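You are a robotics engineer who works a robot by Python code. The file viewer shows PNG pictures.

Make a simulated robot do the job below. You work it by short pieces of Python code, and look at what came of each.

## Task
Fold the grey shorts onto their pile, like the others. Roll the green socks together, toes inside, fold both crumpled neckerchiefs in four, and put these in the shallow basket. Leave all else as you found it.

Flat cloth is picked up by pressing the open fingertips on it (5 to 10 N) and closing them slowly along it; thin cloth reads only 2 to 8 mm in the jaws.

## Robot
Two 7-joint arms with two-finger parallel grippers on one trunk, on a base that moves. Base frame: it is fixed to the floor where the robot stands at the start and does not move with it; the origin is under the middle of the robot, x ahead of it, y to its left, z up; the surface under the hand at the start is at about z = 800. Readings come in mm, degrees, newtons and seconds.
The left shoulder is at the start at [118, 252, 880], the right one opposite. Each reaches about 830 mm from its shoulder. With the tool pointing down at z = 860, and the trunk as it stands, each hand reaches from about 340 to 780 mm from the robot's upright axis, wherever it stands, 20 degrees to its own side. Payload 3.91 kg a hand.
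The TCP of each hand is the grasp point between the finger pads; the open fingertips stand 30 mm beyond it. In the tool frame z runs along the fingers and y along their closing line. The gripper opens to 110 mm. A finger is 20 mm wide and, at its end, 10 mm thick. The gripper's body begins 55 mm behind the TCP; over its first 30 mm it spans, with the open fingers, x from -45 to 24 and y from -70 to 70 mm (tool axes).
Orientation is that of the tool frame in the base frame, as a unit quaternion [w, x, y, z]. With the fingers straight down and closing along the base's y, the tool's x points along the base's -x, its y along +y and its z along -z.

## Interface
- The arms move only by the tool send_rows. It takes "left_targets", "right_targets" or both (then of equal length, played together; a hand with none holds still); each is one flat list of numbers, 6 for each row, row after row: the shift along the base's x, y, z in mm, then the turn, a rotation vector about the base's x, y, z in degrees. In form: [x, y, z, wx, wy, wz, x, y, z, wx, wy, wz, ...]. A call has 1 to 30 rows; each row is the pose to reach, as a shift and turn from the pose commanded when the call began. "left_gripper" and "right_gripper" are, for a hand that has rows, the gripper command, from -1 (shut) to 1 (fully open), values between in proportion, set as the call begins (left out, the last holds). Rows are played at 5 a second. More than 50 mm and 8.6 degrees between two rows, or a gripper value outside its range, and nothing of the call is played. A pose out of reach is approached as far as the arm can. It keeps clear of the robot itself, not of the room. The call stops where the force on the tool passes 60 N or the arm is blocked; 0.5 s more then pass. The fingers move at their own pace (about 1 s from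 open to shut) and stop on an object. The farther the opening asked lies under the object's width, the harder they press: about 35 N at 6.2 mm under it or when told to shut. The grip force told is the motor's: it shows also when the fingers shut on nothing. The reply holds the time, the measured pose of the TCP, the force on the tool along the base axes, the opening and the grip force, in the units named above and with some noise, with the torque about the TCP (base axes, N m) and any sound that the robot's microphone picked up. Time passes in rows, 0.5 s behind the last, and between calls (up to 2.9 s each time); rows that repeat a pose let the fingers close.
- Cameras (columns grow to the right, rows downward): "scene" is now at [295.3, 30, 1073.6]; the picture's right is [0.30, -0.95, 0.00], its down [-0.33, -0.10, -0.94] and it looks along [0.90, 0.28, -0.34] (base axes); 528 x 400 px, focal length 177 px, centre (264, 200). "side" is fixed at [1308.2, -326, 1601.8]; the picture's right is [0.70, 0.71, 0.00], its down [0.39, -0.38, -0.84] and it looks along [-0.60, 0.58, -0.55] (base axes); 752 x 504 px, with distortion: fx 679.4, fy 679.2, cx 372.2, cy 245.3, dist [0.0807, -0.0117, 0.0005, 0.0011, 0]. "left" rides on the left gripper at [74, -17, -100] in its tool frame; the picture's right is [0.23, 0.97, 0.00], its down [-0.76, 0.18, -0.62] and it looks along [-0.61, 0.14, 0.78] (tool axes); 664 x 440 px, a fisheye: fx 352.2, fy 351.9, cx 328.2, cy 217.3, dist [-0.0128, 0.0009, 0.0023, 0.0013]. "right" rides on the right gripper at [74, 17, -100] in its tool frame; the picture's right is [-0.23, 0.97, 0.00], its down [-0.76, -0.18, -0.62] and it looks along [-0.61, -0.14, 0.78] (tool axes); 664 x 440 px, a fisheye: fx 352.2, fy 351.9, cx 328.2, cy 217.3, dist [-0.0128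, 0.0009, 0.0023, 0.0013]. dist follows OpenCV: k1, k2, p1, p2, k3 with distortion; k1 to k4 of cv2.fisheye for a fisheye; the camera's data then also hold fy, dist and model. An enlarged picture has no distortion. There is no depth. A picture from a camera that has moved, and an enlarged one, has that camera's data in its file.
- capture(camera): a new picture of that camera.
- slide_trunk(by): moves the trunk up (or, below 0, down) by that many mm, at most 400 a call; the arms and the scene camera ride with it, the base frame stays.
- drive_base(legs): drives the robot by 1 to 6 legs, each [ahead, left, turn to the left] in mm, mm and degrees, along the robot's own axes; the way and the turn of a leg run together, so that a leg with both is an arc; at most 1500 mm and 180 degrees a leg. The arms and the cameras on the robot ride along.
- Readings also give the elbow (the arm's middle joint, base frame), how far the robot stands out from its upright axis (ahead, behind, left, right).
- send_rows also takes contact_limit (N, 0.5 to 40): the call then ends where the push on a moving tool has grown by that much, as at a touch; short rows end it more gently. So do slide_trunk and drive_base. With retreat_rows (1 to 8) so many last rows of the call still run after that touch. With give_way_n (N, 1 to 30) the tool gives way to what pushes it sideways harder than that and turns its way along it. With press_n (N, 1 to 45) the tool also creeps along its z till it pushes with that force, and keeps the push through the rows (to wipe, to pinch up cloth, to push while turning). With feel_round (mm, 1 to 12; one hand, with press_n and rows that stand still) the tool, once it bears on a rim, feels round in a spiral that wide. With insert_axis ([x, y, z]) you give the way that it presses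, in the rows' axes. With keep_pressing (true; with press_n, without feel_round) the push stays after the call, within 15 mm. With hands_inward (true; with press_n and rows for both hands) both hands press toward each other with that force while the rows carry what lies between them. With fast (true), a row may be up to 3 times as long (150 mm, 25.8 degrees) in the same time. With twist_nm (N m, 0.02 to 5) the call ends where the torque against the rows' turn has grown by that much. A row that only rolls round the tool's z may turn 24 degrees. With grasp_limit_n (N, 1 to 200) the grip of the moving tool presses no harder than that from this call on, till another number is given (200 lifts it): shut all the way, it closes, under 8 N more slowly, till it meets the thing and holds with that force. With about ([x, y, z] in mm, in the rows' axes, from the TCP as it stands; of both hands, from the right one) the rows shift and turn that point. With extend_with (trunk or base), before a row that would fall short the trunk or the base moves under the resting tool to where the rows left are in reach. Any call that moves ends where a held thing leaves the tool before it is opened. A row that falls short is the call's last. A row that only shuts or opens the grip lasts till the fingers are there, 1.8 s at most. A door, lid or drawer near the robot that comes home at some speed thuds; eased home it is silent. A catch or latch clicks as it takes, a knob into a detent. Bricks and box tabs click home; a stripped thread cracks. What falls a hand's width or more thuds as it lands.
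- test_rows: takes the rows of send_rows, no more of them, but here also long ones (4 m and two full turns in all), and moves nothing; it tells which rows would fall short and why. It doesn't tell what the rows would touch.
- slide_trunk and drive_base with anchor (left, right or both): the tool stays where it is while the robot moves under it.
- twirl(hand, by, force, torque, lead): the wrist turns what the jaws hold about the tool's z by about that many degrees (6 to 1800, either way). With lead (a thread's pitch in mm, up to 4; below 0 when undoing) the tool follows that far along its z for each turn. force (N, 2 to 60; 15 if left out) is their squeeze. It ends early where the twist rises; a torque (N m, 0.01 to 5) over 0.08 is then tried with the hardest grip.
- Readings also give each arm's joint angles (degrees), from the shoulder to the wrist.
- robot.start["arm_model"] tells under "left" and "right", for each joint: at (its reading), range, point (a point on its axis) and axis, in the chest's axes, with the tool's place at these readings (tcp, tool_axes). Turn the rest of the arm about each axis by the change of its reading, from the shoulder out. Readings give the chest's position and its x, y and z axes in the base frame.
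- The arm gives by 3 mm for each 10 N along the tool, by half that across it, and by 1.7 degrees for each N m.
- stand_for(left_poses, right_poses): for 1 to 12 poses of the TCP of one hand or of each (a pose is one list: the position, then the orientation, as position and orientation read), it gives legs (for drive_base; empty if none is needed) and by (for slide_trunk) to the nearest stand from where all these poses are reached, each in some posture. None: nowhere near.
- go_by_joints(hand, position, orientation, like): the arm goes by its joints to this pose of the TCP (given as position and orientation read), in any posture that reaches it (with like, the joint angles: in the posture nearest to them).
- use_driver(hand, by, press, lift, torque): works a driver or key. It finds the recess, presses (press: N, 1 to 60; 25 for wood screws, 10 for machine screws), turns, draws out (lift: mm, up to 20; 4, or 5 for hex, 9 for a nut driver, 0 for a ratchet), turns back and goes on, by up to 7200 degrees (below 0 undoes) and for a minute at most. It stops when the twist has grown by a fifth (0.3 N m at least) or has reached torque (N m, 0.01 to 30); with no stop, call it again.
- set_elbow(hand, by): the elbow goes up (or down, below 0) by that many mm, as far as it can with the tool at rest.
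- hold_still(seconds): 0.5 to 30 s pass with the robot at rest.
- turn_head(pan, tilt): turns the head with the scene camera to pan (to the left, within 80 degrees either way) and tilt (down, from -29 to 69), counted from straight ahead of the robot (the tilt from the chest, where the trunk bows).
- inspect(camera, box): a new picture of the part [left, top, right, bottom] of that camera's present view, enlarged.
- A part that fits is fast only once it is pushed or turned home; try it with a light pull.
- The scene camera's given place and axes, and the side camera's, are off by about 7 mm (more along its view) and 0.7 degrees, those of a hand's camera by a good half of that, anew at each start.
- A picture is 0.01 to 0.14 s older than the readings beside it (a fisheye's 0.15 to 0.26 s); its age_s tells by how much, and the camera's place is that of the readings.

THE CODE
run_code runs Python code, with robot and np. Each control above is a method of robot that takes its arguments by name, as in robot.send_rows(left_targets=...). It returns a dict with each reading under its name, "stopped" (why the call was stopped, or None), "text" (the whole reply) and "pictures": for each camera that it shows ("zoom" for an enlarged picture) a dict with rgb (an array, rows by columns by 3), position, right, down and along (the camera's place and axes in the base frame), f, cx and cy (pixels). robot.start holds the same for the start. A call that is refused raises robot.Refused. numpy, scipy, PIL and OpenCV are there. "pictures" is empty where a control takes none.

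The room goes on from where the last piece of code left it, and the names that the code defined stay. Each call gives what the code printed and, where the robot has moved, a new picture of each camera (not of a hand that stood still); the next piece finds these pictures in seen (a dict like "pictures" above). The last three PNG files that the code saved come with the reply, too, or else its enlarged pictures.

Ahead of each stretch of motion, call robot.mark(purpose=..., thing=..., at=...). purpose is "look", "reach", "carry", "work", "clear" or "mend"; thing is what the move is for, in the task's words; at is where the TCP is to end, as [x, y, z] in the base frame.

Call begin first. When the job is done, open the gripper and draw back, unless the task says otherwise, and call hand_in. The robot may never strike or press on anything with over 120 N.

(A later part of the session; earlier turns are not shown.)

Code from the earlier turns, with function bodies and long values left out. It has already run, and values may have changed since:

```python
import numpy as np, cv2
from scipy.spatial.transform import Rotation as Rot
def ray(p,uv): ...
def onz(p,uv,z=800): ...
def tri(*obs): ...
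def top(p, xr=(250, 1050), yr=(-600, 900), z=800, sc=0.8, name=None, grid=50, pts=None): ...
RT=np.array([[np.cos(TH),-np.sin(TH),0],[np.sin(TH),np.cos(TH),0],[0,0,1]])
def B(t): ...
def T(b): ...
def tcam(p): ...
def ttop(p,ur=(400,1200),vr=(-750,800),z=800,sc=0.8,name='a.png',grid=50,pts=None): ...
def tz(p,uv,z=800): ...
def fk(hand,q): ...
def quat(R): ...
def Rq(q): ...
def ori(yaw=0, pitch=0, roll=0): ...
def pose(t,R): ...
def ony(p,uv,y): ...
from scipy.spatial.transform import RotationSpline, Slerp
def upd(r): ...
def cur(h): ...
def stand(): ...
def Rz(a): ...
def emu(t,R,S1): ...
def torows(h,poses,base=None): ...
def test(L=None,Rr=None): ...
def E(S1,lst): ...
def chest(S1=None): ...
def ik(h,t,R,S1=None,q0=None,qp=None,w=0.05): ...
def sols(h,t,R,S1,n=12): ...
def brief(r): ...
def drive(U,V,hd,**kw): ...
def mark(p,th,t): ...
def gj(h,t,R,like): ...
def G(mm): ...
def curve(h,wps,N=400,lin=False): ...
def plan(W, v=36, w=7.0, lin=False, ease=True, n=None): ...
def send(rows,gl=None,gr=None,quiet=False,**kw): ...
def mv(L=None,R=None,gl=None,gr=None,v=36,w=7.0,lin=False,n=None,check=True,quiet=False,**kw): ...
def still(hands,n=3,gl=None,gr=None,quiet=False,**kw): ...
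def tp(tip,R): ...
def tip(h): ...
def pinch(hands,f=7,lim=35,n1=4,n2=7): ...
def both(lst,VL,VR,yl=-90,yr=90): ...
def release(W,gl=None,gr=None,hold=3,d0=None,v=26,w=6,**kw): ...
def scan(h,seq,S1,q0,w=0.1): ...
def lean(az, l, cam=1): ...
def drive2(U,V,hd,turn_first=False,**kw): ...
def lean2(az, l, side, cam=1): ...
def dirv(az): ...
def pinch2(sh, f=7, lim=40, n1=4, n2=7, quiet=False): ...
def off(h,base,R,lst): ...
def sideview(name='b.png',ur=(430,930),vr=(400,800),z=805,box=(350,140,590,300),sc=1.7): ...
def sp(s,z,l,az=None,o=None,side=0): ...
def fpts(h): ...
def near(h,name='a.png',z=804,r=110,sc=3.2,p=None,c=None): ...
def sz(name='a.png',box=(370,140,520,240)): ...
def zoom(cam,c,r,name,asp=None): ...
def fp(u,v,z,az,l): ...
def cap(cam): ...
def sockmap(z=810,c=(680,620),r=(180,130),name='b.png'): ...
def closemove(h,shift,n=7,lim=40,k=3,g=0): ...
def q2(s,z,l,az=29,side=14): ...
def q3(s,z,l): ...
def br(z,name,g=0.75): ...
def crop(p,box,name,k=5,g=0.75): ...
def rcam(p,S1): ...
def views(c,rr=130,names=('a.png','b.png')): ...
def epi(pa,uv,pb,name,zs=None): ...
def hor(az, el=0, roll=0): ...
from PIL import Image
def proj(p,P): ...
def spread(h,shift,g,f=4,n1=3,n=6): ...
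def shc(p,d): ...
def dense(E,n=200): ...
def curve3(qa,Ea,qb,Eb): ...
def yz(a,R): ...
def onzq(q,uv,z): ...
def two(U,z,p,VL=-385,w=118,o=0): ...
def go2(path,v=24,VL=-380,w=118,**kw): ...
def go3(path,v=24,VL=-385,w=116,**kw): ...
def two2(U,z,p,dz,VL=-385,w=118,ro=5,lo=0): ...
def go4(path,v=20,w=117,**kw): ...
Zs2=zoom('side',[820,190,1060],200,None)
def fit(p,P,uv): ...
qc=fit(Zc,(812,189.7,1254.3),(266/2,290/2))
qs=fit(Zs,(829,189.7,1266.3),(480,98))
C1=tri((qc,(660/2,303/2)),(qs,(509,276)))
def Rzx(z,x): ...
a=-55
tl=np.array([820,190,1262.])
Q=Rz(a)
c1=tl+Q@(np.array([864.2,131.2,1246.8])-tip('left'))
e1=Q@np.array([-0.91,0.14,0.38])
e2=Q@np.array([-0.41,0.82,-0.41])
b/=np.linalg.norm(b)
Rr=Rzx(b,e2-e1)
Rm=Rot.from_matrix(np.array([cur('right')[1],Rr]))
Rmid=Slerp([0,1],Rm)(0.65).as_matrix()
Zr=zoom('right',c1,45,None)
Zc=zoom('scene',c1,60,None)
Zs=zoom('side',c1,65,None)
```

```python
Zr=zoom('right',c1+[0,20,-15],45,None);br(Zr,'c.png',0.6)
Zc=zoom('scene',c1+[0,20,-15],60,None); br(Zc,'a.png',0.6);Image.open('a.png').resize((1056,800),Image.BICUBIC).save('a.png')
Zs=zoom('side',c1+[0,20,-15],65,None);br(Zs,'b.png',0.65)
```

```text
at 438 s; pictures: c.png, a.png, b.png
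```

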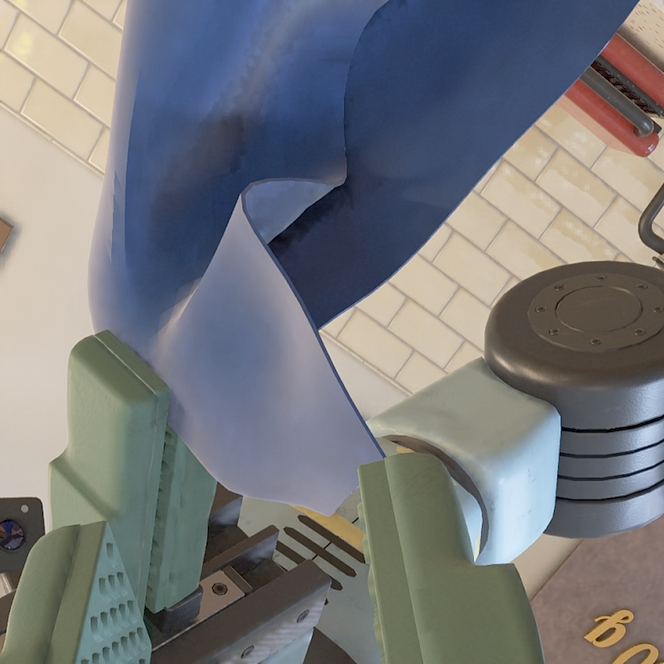

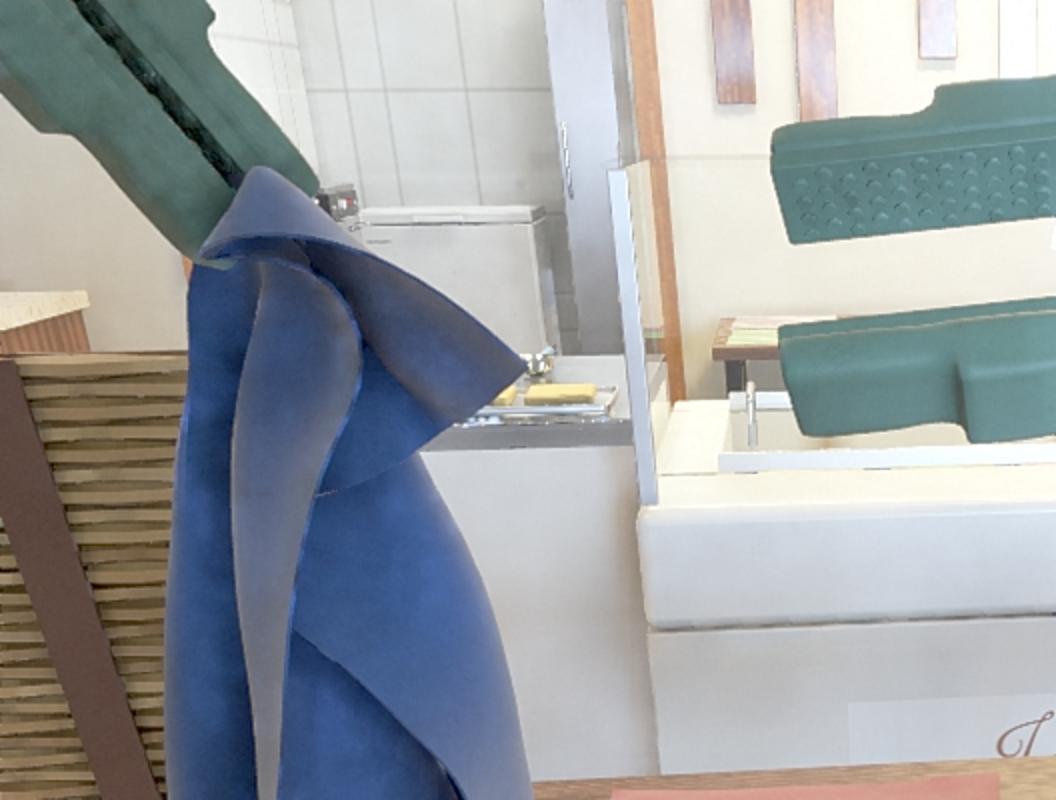

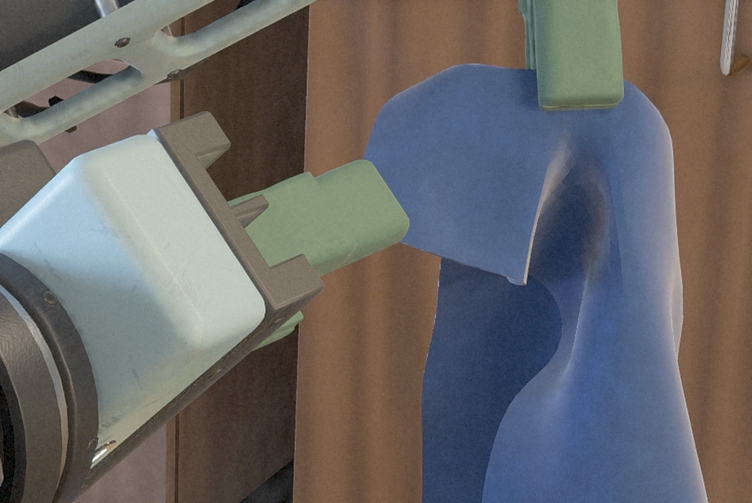

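```python
t,R=cur('right');tr=tip('right')
up=tr-15*R[:,1];print('upper pad tip',up,'x',R[:,0])
qc=fit(Zc,up,((772+793)/4,(158+244)/4))
qs=fit(Zs,up-10*R[:,1],(388,193))
qr=fit(Zr,tr+15*R[:,1]+10*R[:,0],(359,466))
print(tri((qc,(526/2,367/2)),(qs,(362,232))),tri((qc,(526/2,367/2)),(qr,(385,460))))
print('kink',tri((qr,(243,190)),(qs,(526,284))),tri((qr,(243,190)),(qc,(420/2,452/2))))
print('e2',curve3(qc,np.array([(500,390),(470,415),(440,437)])/2,qr,[(385,460),(345,385),(315,325),(280,265),(243,200)]))
print('e1',curve3(qc,np.array([(490,330),(450,298),(400,268),(350,248),(300,238)])/2,qs,[(362,232),(365,160),(375,125),(392,97),(440,75),(470,64)]))
print('e1r',curve3(qc,np.array([(490,330),(450,298),(400,268),(350,248),(300,238)])/2,qr,[(385,460),(360,485),(335,513),(290,505),(240,495)]))
```

```text
upper pad tip [ 805.28682921  101.74679604 1262.13510514] x [ 0.73438722  0.05392007 -0.67658558]
shift [-0.2  8.3 -5. ]
shift [-3.9 -0.5  3.1]
shift [-0.7 -0.4  1.2]
(array([ 784. ,  147.1, 1237.6]), [0.6, 0.6]) (array([ 779. ,  145.8, 1239.5]), [1.7, 1.7])
kink (array([ 820.3,  170.5, 1223.3]), [0.1, 0.1]) (array([ 819.4,  173.9, 1220.1]), [3.6, 3.6])
e2 [[8.0290e+02 1.5490e+02 1.2304e+03 0.0000e+00]
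 [8.1940e+02 1.6400e+02 1.2233e+03 6.0000e-01]
 [8.1840e+02 1.7000e+02 1.2195e+03 5.1000e+00]]
e1 [[7.8190e+02 1.5170e+02 1.2434e+03 0.0000e+00]
 [7.7930e+02 1.5700e+02 1.2489e+03 1.0000e-01]
 [7.7690e+02 1.6370e+02 1.2538e+03 1.0000e-01]
 [7.7500e+02 1.7050e+02 1.2570e+03 1.0000e-01]
 [7.7400e+02 1.7760e+02 1.2586e+03 1.0000e-01]]
e1r [[7.7820e+02 1.5110e+02 1.2439e+03 0.0000e+00]
 [7.7750e+02 1.5670e+02 1.2490e+03 0.0000e+00]
 [7.7620e+02 1.6360e+02 1.2538e+03 1.0000e-01]
 [7.7480e+02 1.7050e+02 1.2570e+03 0.0000e+00]
 [7.7320e+02 1.7740e+02 1.2587e+03 0.0000e+00]]
at 438 s; pictures: none, as the robot has not moved
```

```python
C1=np.array([782,147,1238.]);b=np.array([0.42,0.89,0.17]);b/=np.linalg.norm(b)
n=np.array([0.58,-0.5,0.64]);n-=(n@b)*b;n/=np.linalg.norm(n)
Rr=Rzx(b,np.cross(-n,b));print((RT.T@Rr).round(2))
mark('reach','blue neckerchief',(C1-13*b).round().tolist())
r=mv(R=[tp(C1-16*b+2*n,Rr),tp(C1+18*b+2*n,Rr)],gr=22,v=14,w=6)
Zr=zoom('right',C1+10*b,35,None);br(Zr,'c.png',0.6)
Zc=zoom('scene',C1+10*b,50,None); br(Zc,'a.png',0.6);Image.open('a.png').resize((1056,800),Image.BICUBIC).save('a.png')
Zs=zoom('side',C1+10*b,55,None);br(Zs,'b.png',0.65)
```

```text
[[ 0.66 -0.62  0.42]
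 [-0.17  0.42  0.89]
 [-0.73 -0.66  0.17]]
t 440.8 stopped None stand [271.6 124.6  -7.8] trunk [-346.0, 168.0]
  left [ 809.9  203.7 1286.2] z [ 0.33 -0.47 -0.82] y [ 0.47 -0.67  0.57] F [ 0.1  0.2 -0.1] open 2.0 grip 11.0 q [153, 35, -71, 82, 108, -94, -79] elb [ 638.  501. 1242.]
  right [ 777.5  134.8 1236.2] z [0.42 0.89 0.17] y [-0.62  0.42 -0.66] F [-1.3 -1.   0.7] open 22.1 grip 0.0 q [150, 30, -103, 110, 125, 16, -52] elb [ 557. -309. 1224.]
  >> right joints allow a turn about the tool's z of: [270.0, -140.0]
at 441 s; pictures: scene, right, side, c.png, a.png, b.png
```

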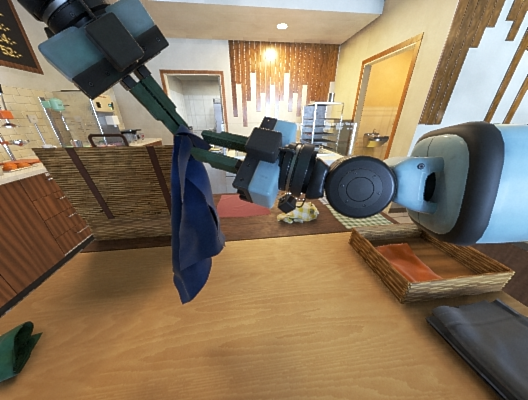

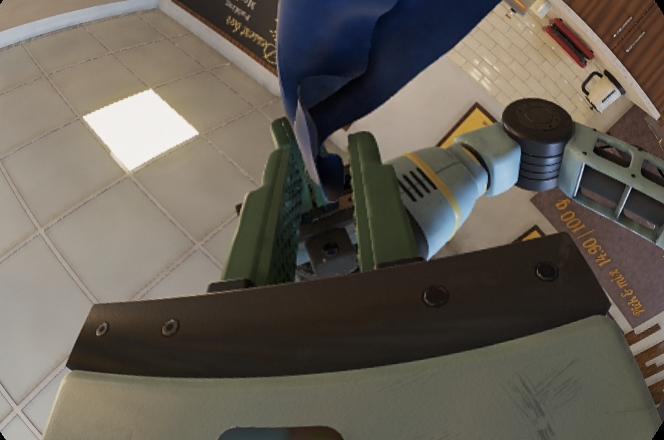

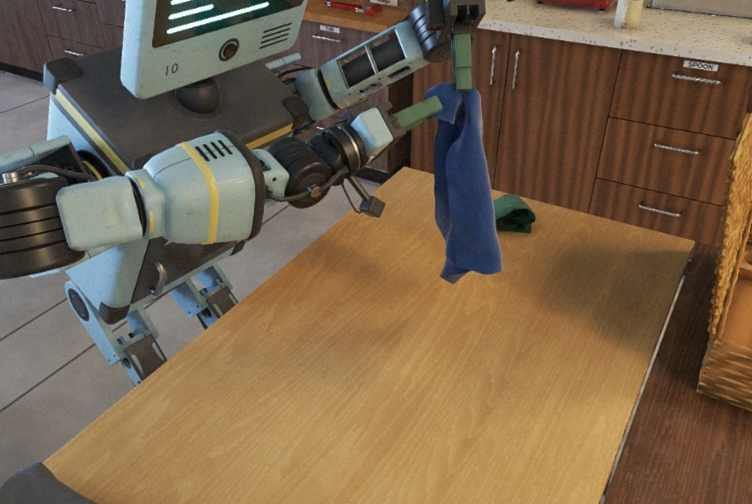

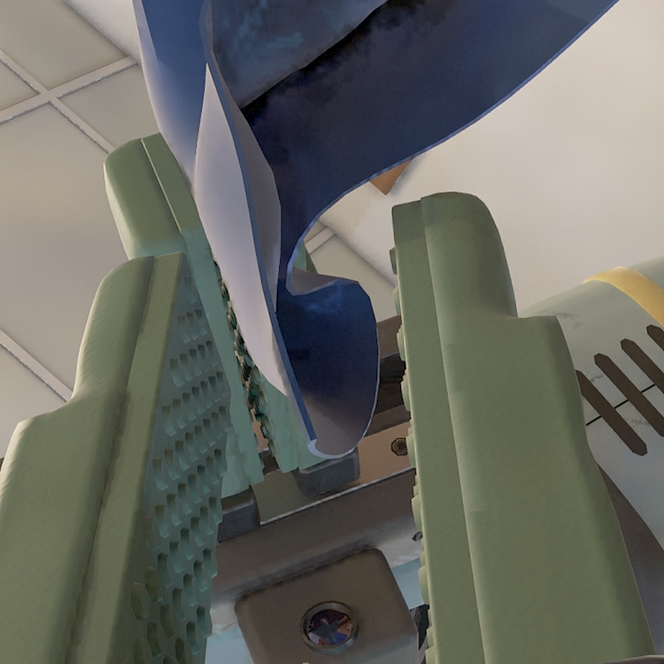

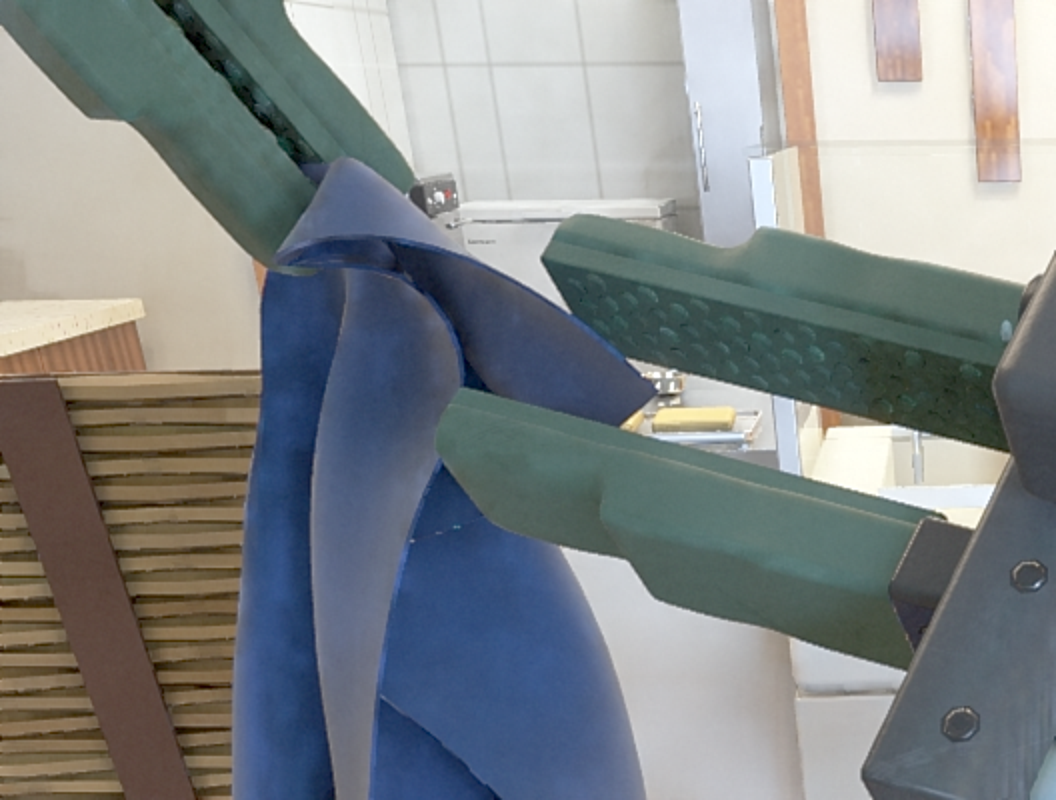

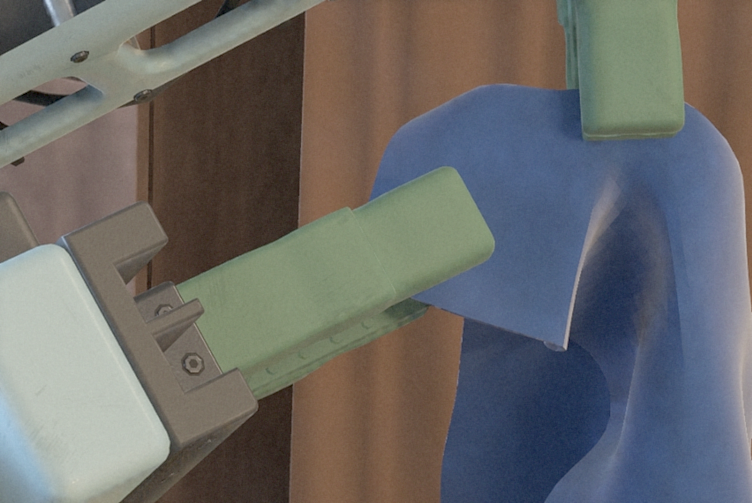

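```python
r=closemove('right',[0,0,0],n=5,lim=200)
mark('work','blue neckerchief',[830,-20,1295])
Rm=Slerp([0,1],Rot.from_matrix(np.array([cur('right')[1],ori(90,28,8)])))(0.4).as_matrix()
Lw=[tp([800,250,1275],yz(-50,ori(-90,35))),tp([800,290,1130],yz(-25,ori(-90,20,-45))),tp([815,200,1000],hor(-90))]
Rw=[tp(tip('right')+[4,-12,0],cur('right')[1]),tp([815,70,1255],Rm),tp([835,-20,1268],ori(90,28,8))]
r=release({'left':Lw,'right':Rw},gl=50,hold=3,v=32,w=7)
```

```text
t 442.1 stopped None stand [271.6 124.6  -7.8] trunk [-346.0, 168.0]
  left [ 809.9  203.8 1286.1] z [ 0.33 -0.47 -0.82] y [ 0.47 -0.67  0.57] F [-0.3  0.1 -0.4] open 2.0 grip 10.5 q [153, 35, -71, 82, 108, -94, -79] elb [ 638.  501. 1242.]
  right [ 777.6  134.8 1236.3] z [0.42 0.89 0.17] y [-0.62  0.42 -0.66] F [-1.1 -0.9  0.7] open 1.7 grip 35.6 q [150, 30, -103, 110, 125, 16, -52] elb [ 557. -309. 1224.]
  >> right joints allow a turn about the tool's z of: [270.0, -140.0]
t 447.2 stopped None stand [271.5 124.8  -7.8] trunk [-346.0, 168.0]
  left [815.4 231.  999.9] z [ 0.01 -1.    0.01] y [1.   0.01 0.  ] F [ 1.5 -0.3  0.5] open 49.5 grip 0.1 q [83, 59, -55, 102, 158, -46, -83] elb [575. 614. 979.]
  right [ 820.7  -22.9 1294.5] z [ 0.47  0.12 -0.88] y [-0.88  0.07 -0.46] F [-1.1  0.3 -0.2] open 1.7 grip 34.9 q [162, 16, -87, 64, 106, -94, -42] elb [ 544. -230. 1300.]
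  >> left joints allow a turn about the tool's z of: [120.0, -260.0]
  >> right joints allow a turn about the tool's z of: [210.0, -130.0]
at 447 s; pictures: scene, right, left, side
```

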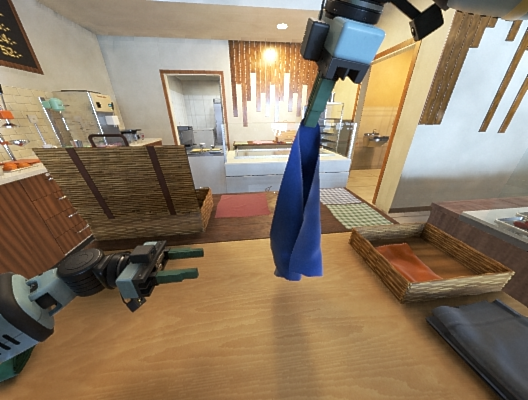

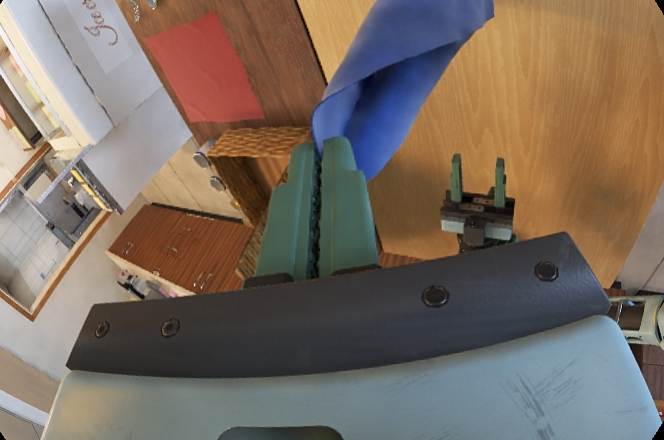

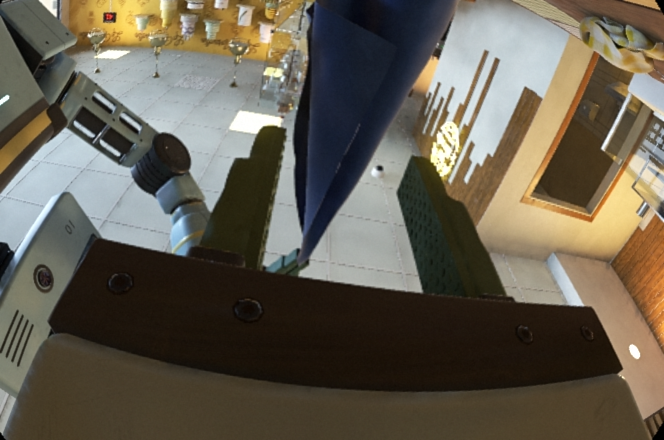

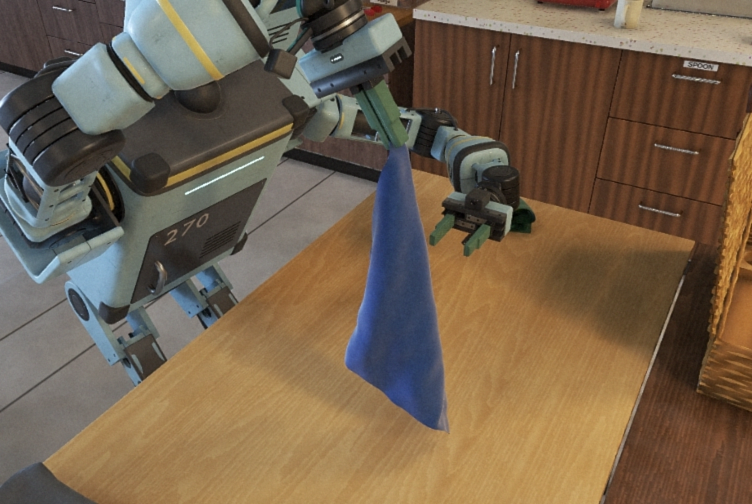

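```python
Zc=zoom('scene',[835,0,1060],190,None); br(Zc,'a.png',0.6);Image.open('a.png').resize((1056,800),Image.BICUBIC).save('a.png')
Zs=zoom('side',[835,0,1060],220,None);br(Zs,'b.png',0.65)
Zl=zoom('left',[835,10,1030],170,None);br(Zl,'c.png',0.6)
```

```text
at 450 s; pictures: a.png, b.png, c.png
```

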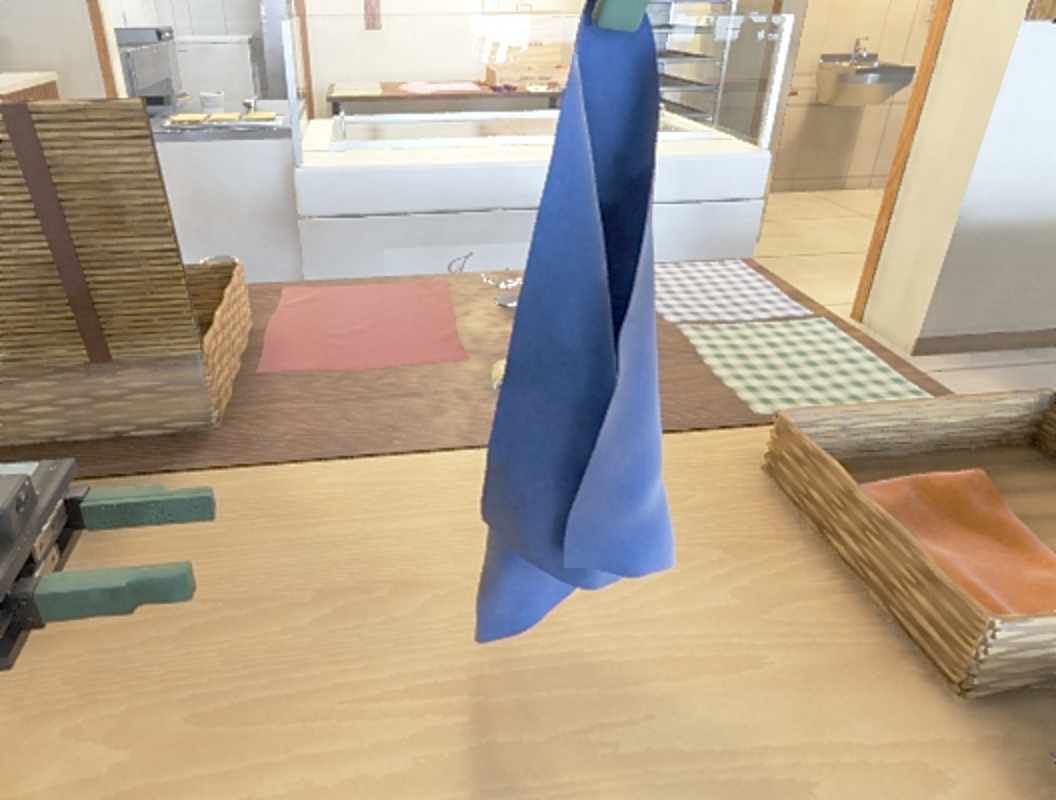

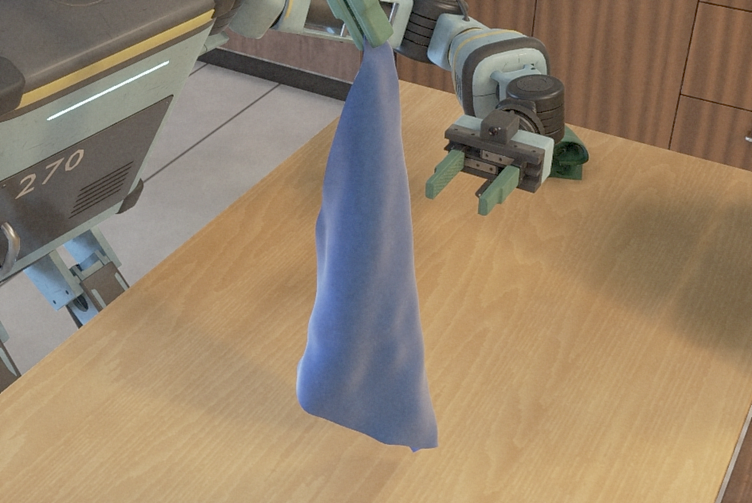

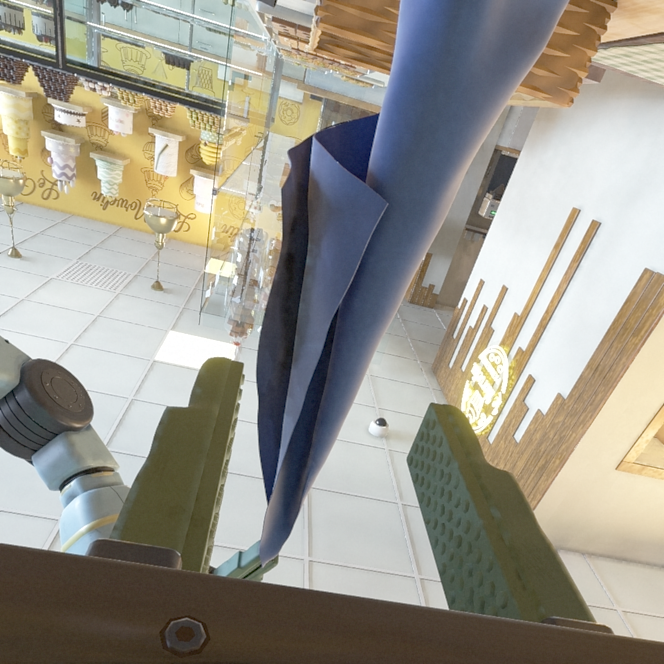

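```python
P0=[795,-10,975]
Zc=zoom('scene',P0,80,None); br(Zc,'a.png',0.6);Image.open('a.png').resize((1056,800),Image.BICUBIC).save('a.png')
Zl=zoom('left',P0,75,None);br(Zl,'c.png',0.5)
Zr=zoom('right',[810,-15,1000],110,None);br(Zr,'b.png',0.6)
```

```text
at 454 s; pictures: a.png, c.png, b.png
```

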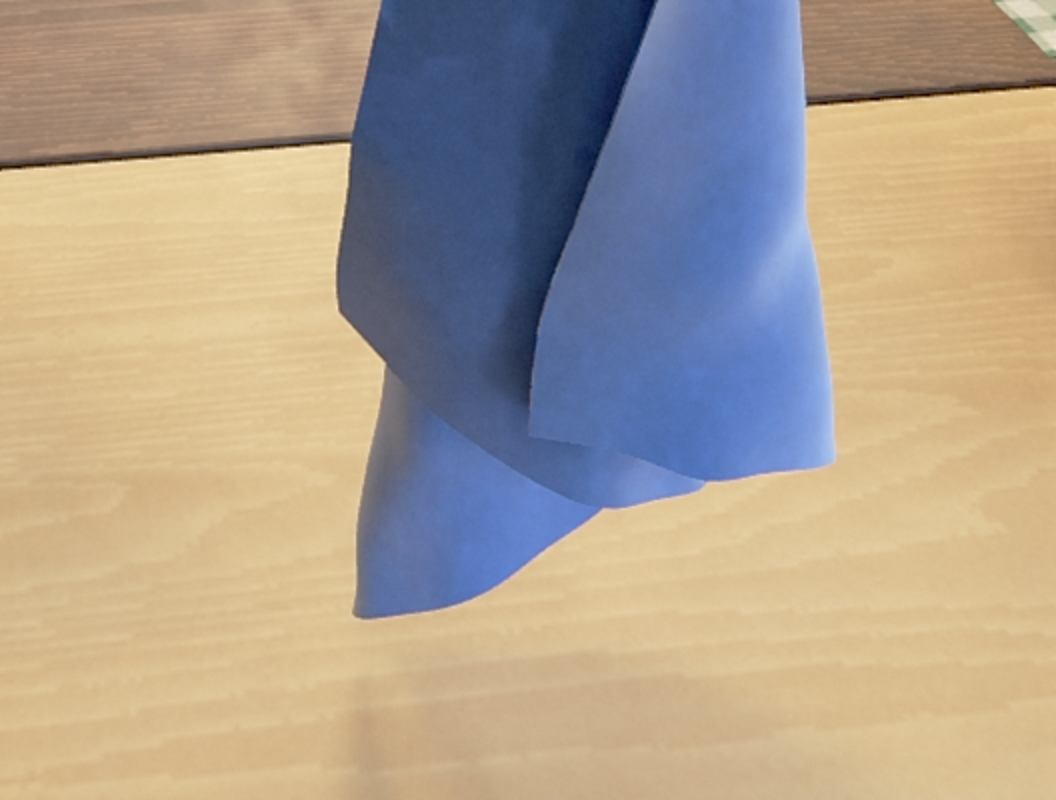

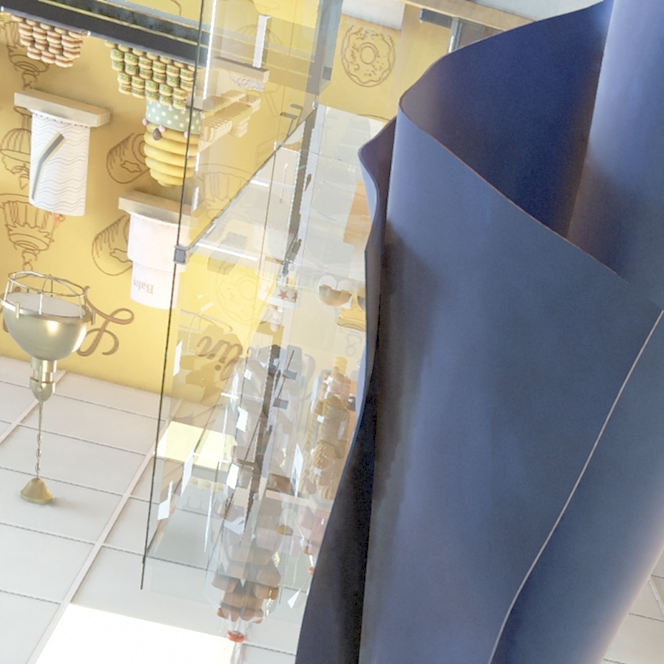

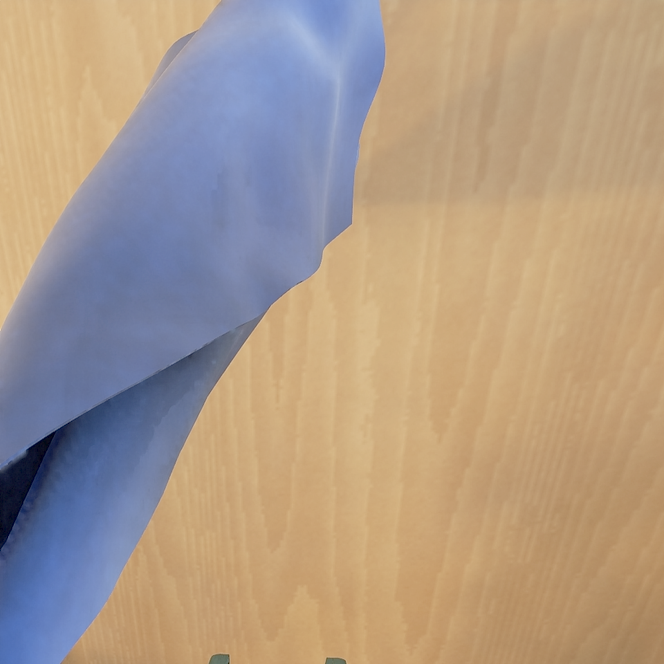

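```python
print(stand())
print('R',tip('right'),'L',tip('left'))
ps=cap('scene'); pd=cap('side'); pl=cap('left'); pr=cap('right')
from PIL import Image
Image.fromarray(ps['rgb']).resize((1056,800),Image.LANCZOS).save('a.png')
Image.fromarray(pd['rgb']).save('b.png')
Image.fromarray(np.hstack([pl['rgb'],pr['rgb']])).save('c.png')
```

```text
[271.54561385 124.77026728  -7.8       ]
R [ 834.77999136  -19.4311695  1268.21741075] L [ 815.53059193  201.03744959 1000.08640101]
at 454 s; pictures: a.png, b.png, c.png
```

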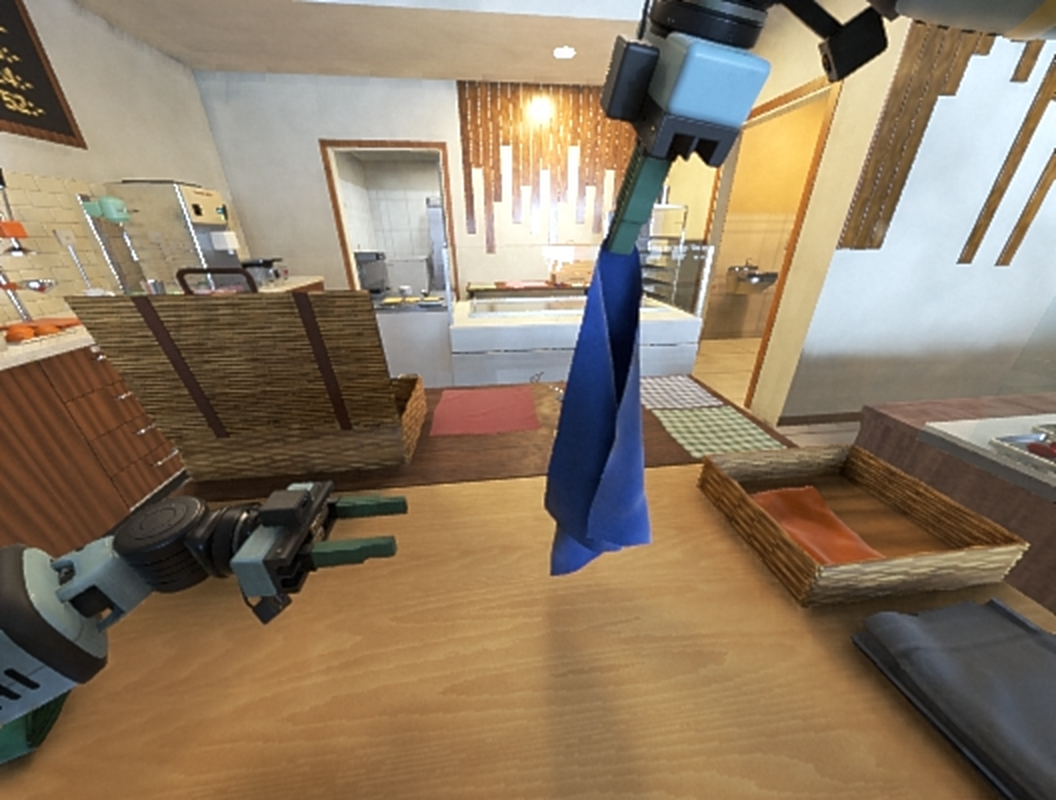

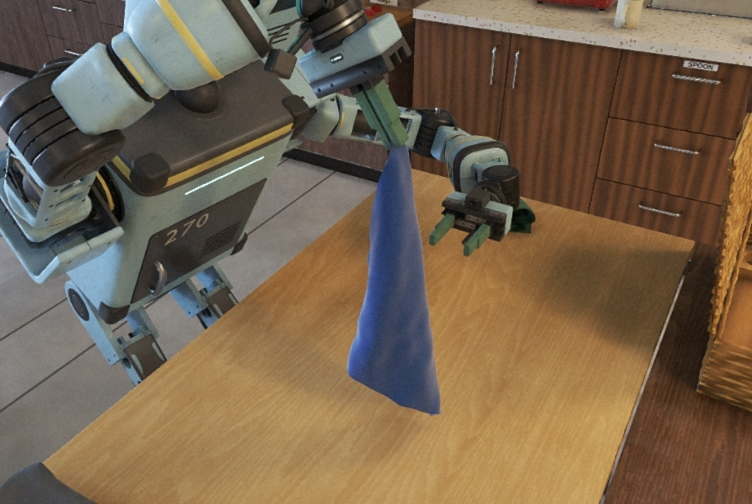

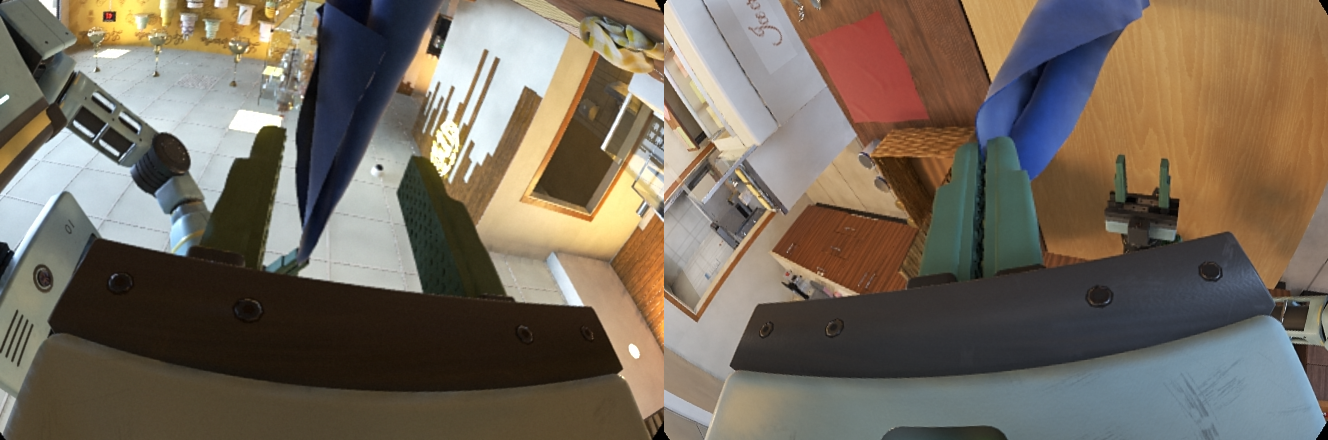

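```python
Zc=zoom('scene',[830,-20,990],130,'a.png')
Zl=zoom('left',[830,-10,990],130,'b.png')
Zs=zoom('side',[830,-20,990],160,'c.png')
for q in (Zc,Zl,Zs): print(q['rgb'].shape, q['position'], q['f'])
Image.fromarray(Zc['rgb']).resize((Zc['rgb'].shape[1]*2,Zc['rgb'].shape[0]*2),Image.LANCZOS).save('a.png')
br(Zl,'b.png',0.6)
br(Zs,'c.png',0.7)
import dis
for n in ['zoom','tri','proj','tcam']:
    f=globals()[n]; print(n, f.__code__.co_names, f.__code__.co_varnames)
```

```text
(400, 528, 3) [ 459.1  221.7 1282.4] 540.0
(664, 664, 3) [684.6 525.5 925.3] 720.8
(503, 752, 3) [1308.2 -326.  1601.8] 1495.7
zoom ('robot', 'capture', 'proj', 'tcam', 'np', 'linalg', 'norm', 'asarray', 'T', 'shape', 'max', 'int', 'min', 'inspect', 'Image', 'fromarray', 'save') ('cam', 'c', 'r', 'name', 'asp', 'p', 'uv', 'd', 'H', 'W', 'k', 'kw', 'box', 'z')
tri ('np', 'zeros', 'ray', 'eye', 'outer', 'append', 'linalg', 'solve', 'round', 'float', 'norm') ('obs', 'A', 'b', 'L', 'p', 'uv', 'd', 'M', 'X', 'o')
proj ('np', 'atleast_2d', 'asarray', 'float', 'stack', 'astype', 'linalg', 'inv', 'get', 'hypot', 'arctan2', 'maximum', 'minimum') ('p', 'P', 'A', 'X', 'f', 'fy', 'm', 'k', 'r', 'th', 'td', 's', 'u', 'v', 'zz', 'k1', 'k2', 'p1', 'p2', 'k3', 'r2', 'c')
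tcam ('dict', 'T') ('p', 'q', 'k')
at 454 s; pictures: a.png, b.png, c.png
```

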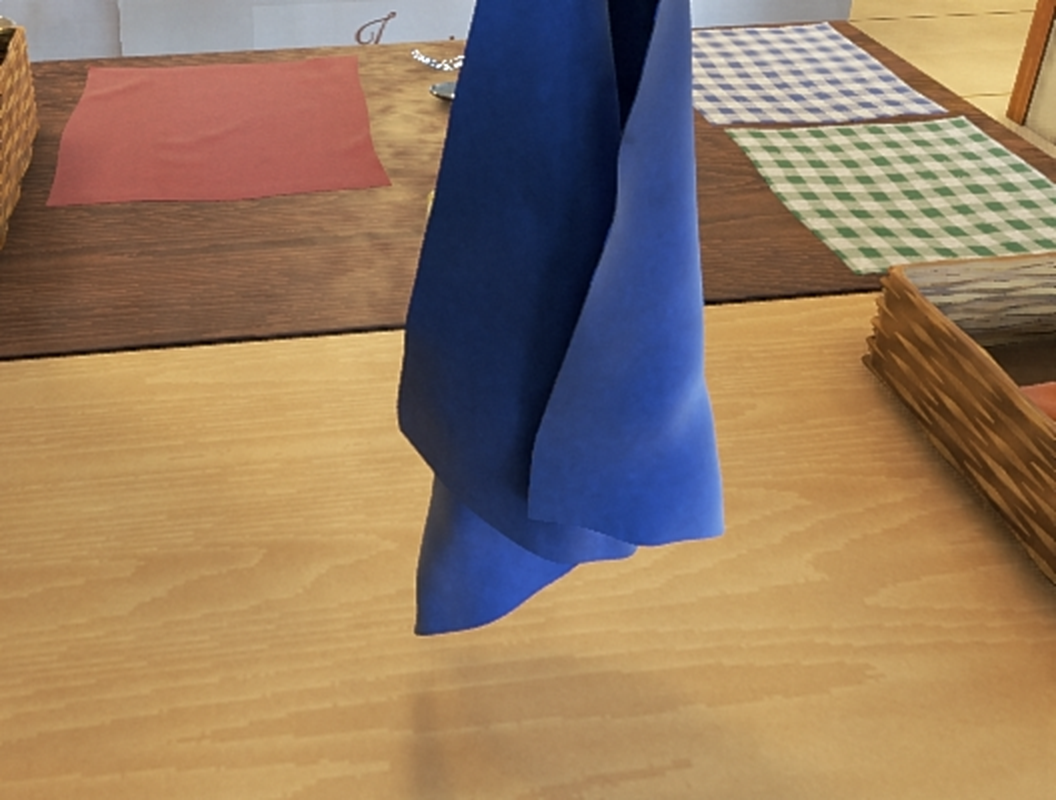

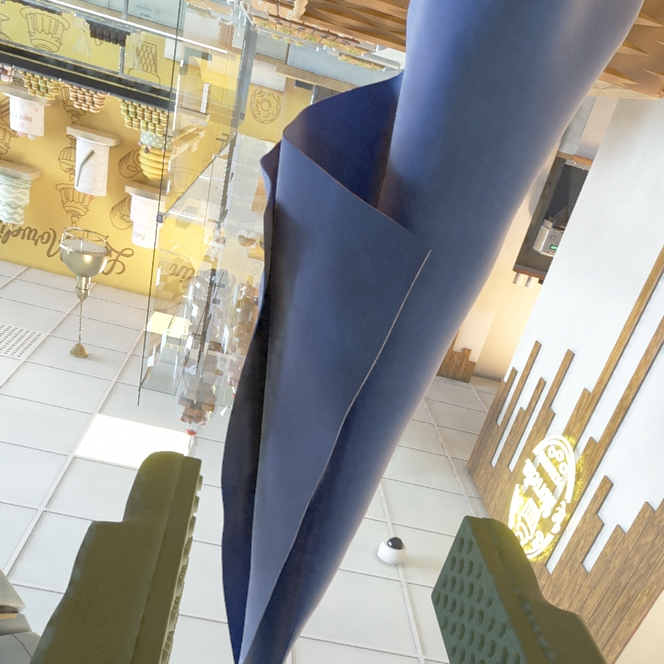

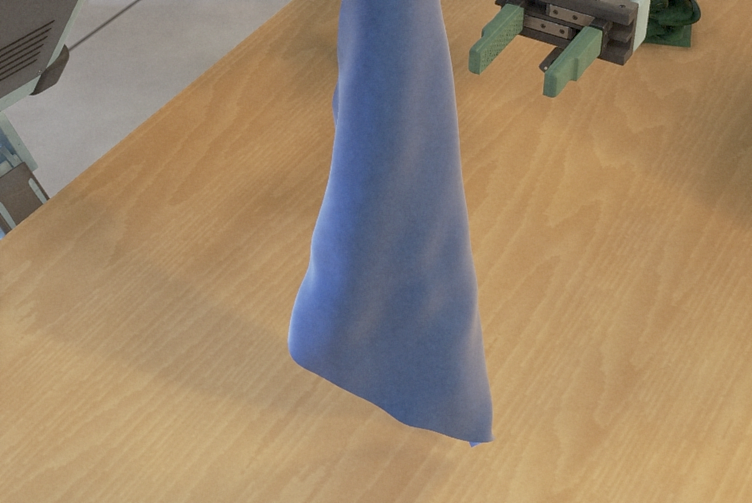

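```python
qc=shc(Zc,[0,7,5]); ql=tcam(Zl)
print(qc['position'],ql['position'])
print('A',tri((qc,(399/2,428/2)),(ql,(431,250))))
print('B',tri((qc,(529/2,519/2)),(ql,(277,145))))
# bottom edge of A's panel
Ea=[(399/2,428/2),(433/2,470/2),(470/2,510/2),(510/2,540/2),(555/2,561/2),(600/2,560/2),(635/2,553/2)]
Eb=[(431,250),(390,218),(345,186),(305,155),(283,135),(300,112),(345,92),(400,72)]
try:
    print(curve3(qc,Ea,ql,Eb))
except Exception as e: print(e)
Ea=[(399/2,428/2),(402/2,370/2),(410/2,310/2),(425/2,240/2),(440/2,160/2),(455/2,70/2),(468/2,0)]
Eb=[(431,250),(400,305),(375,360),(347,415),(325,470),(300,520),(275,585),(250,650)]
try:
    print(curve3(qc,Ea,ql,Eb))
except Exception as e: print(e)
```

```text
[ 500.83672915  102.32193208 1287.4       ] [797.28222888 330.40650344 925.3       ]
A (array([860.3,  34.9, 962.8]), [1.8, 1.8])
B (array([804.1,  -9.4, 952.4]), [5.0, 5.0])
[[ 8.577e+02  3.480e+01  9.628e+02  0.000e+00]
 [ 8.378e+02  2.360e+01  9.567e+02  1.000e-01]
 [ 8.197e+02  1.180e+01  9.513e+02  2.000e-01]
 [ 8.064e+02 -1.600e+00  9.470e+02  0.000e+00]
 [ 8.043e+02 -2.040e+01  9.352e+02  3.400e+00]
 [ 8.031e+02 -3.880e+01  9.345e+02  5.600e+00]
 [ 8.039e+02 -5.370e+01  9.354e+02  5.000e+00]]
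[[8.5900e+02 3.4500e+01 9.6160e+02 3.6000e+00]
 [8.5490e+02 3.4700e+01 9.9620e+02 1.0000e-01]
 [8.4900e+02 3.3200e+01 1.0306e+03 1.0000e-01]
 [8.4600e+02 2.8800e+01 1.0647e+03 2.0000e-01]
 [8.4100e+02 2.5300e+01 1.1017e+03 2.0000e-01]
 [8.3830e+02 2.1900e+01 1.1384e+03 2.0000e-01]
 [8.3660e+02 1.8900e+01 1.1646e+03 0.0000e+00]]
at 454 s; pictures: none, as the robot has not moved
```

```python
Rr=cur('right')[1]
print(cur('right'))
print(np.round(hor(-90,20),2)); print(np.round(hor(-90,0),2)); print(np.round(cur('left')[1],2))
print(tp([800,120,990],hor(-90,20)))
for a in (45,60):
  for z in (1300,1330):
    W={'right':[tp([830,-20,z],yz(a,Rr))]}
    try:
        r=test(None,[tp([830,-20,z],yz(a,Rr))]); print(a,z,r)
    except Exception as e: print(a,z,'err',e)
for el in (15,25):
    try:
        print(el,test([tp([800,120,985],hor(-90,el)),tp([795,12,1030],hor(-90,el))],None))
    except Exception as e: print('err',e)
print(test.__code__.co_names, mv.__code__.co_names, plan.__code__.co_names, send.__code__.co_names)
```

```text
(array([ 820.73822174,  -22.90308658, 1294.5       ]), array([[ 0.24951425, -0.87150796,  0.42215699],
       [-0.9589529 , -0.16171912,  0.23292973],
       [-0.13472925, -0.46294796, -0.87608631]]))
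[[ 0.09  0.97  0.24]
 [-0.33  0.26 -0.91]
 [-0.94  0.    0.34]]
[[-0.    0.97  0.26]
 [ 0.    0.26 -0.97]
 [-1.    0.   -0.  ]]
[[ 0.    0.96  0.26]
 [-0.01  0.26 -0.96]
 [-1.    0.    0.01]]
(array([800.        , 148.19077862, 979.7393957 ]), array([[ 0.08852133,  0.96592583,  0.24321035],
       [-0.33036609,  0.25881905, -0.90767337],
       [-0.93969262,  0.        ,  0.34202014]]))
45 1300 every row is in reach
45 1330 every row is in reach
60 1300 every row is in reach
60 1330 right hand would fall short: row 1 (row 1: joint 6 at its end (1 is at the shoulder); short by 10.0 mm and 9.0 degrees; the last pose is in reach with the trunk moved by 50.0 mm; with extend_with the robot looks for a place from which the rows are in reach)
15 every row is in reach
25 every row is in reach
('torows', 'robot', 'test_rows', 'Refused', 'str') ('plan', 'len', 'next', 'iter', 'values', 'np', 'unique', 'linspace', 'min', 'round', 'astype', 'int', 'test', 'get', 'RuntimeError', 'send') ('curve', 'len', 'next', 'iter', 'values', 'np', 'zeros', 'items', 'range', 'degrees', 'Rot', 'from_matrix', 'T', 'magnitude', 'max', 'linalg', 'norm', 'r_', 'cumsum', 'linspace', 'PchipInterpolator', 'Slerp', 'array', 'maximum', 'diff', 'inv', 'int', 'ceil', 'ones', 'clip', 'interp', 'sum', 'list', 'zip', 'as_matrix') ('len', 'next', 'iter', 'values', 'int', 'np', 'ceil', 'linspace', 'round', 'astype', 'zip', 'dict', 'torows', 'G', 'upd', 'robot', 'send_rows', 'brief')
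at 454 s; pictures: scene, left, side
```

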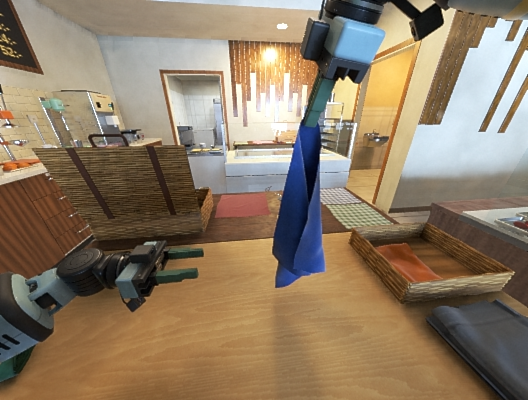

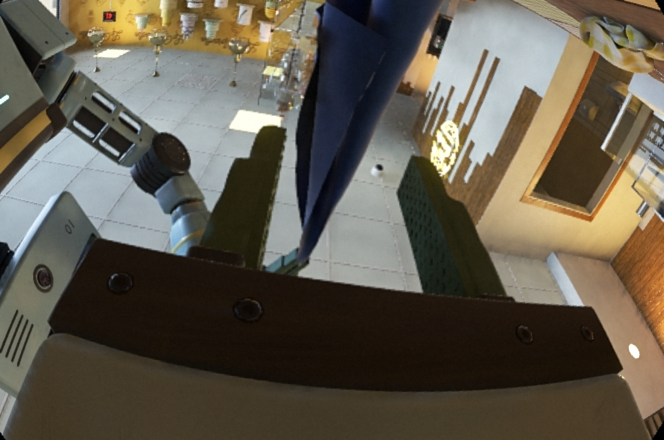

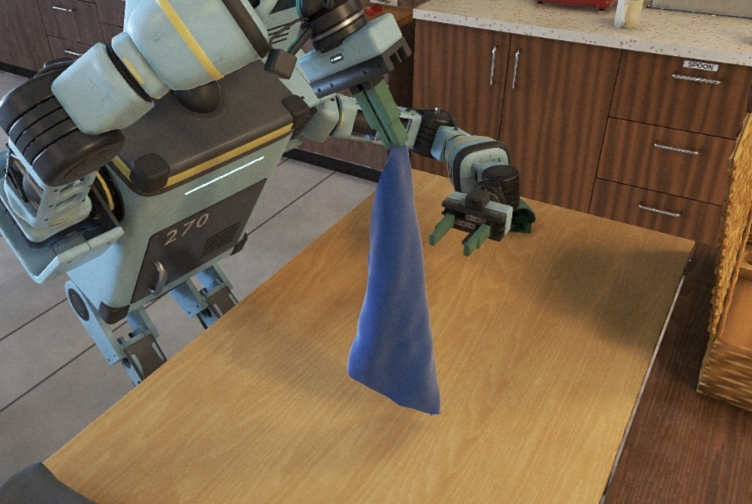

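```python
mark('reach','blue neckerchief, second corner',[804,108,978])
R1=yz(55,Rr)
r=mv(L=[tp([806,108,978],hor(-93,20))],R=[tp([835,-20,1300],R1)],gl=38,v=20,w=4.0)
print(r['text'][-900:] if isinstance(r,dict) else r)
```

```text
t 457.4 stopped stopped in row 13 (left hand): the arm was blocked (forearm on something outside); the commanded pose is now the measured one stand [271.6 124.6  -7.9] trunk [-346.0, 168.0]
  left [812.8 164.4 977.7] z [-0.04 -0.97  0.25] y [ 1.   -0.04  0.01] F [ 1.8 -0.4  0.4] open 37.6 grip 0.1 q [67, 39, -38, 97, 150, -48, -86] elb [580. 536. 878.]
  right [ 827.7  -31.6 1319.4] z [ 0.28  0.4  -0.87] y [-0.71 -0.53 -0.47] F [-0.8 -0.4 -0.2] open 1.7 grip 35.5 q [158, 12, -77, 43, 114, -102, -92] elb [ 564. -209. 1285.]
  >> left joints allow a turn about the tool's z of: [110.0, -260.0]
  >> right joints allow a turn about the tool's z of: [270.0, -80.0]
  >> the left forearm leant on something, up to 45 N
  >> hardest press of base, trunk or arm so far: 44 N
  >> stops so far: 1
  >> stopped in row 13 (left hand): the arm was blocked (forearm on something outside); the commanded pose is now the measured one
2, 0.921, -0.297, 0.007]
right_wrist_force: [-0.7, -0.6, -0.2]
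right_ft_torque: [0.06, -0.07, -0.06]
right_opening: 1.7
right_grip_force: 35.5
right_joint angles: [157.6, 12.0, -76.6, 43.3, 114.4, -102.0, -91.6]
right_elbow: [598.8, -55.9, 1285.1]
left joints allow a turn about the tool's z of: [110.0, -260.0]
right joints allow a turn about the tool's z of: [270.0, -80.0]
the left forearm leant on something, up to 45 N
trunk travel left (down, up): [-346.0, 168.0]
robot x, y, heading: [230.1, 190.7, 7.1]
stands out: [620.0, 310.0, 530.0, 370.0]
chest position: [284.8, 198.7, 1092.3]
chest axes: [[0.8503, 0.1082, -0.515], [-0.1262, 0.992, 0.0001], [0.5109, 0.0649, 0.8572]]
head pan, tilt: [0.5, 24.8]
hardest press of base, trunk or arm so far: 44 N
stops so far: 1
stopped in row 13 (left hand): the arm was blocked (forearm on something outside); the commanded pose is now the measured one
at 457 s; hardest press of base, trunk or arm so far: 44 N; pictures: scene, right, left, side
```

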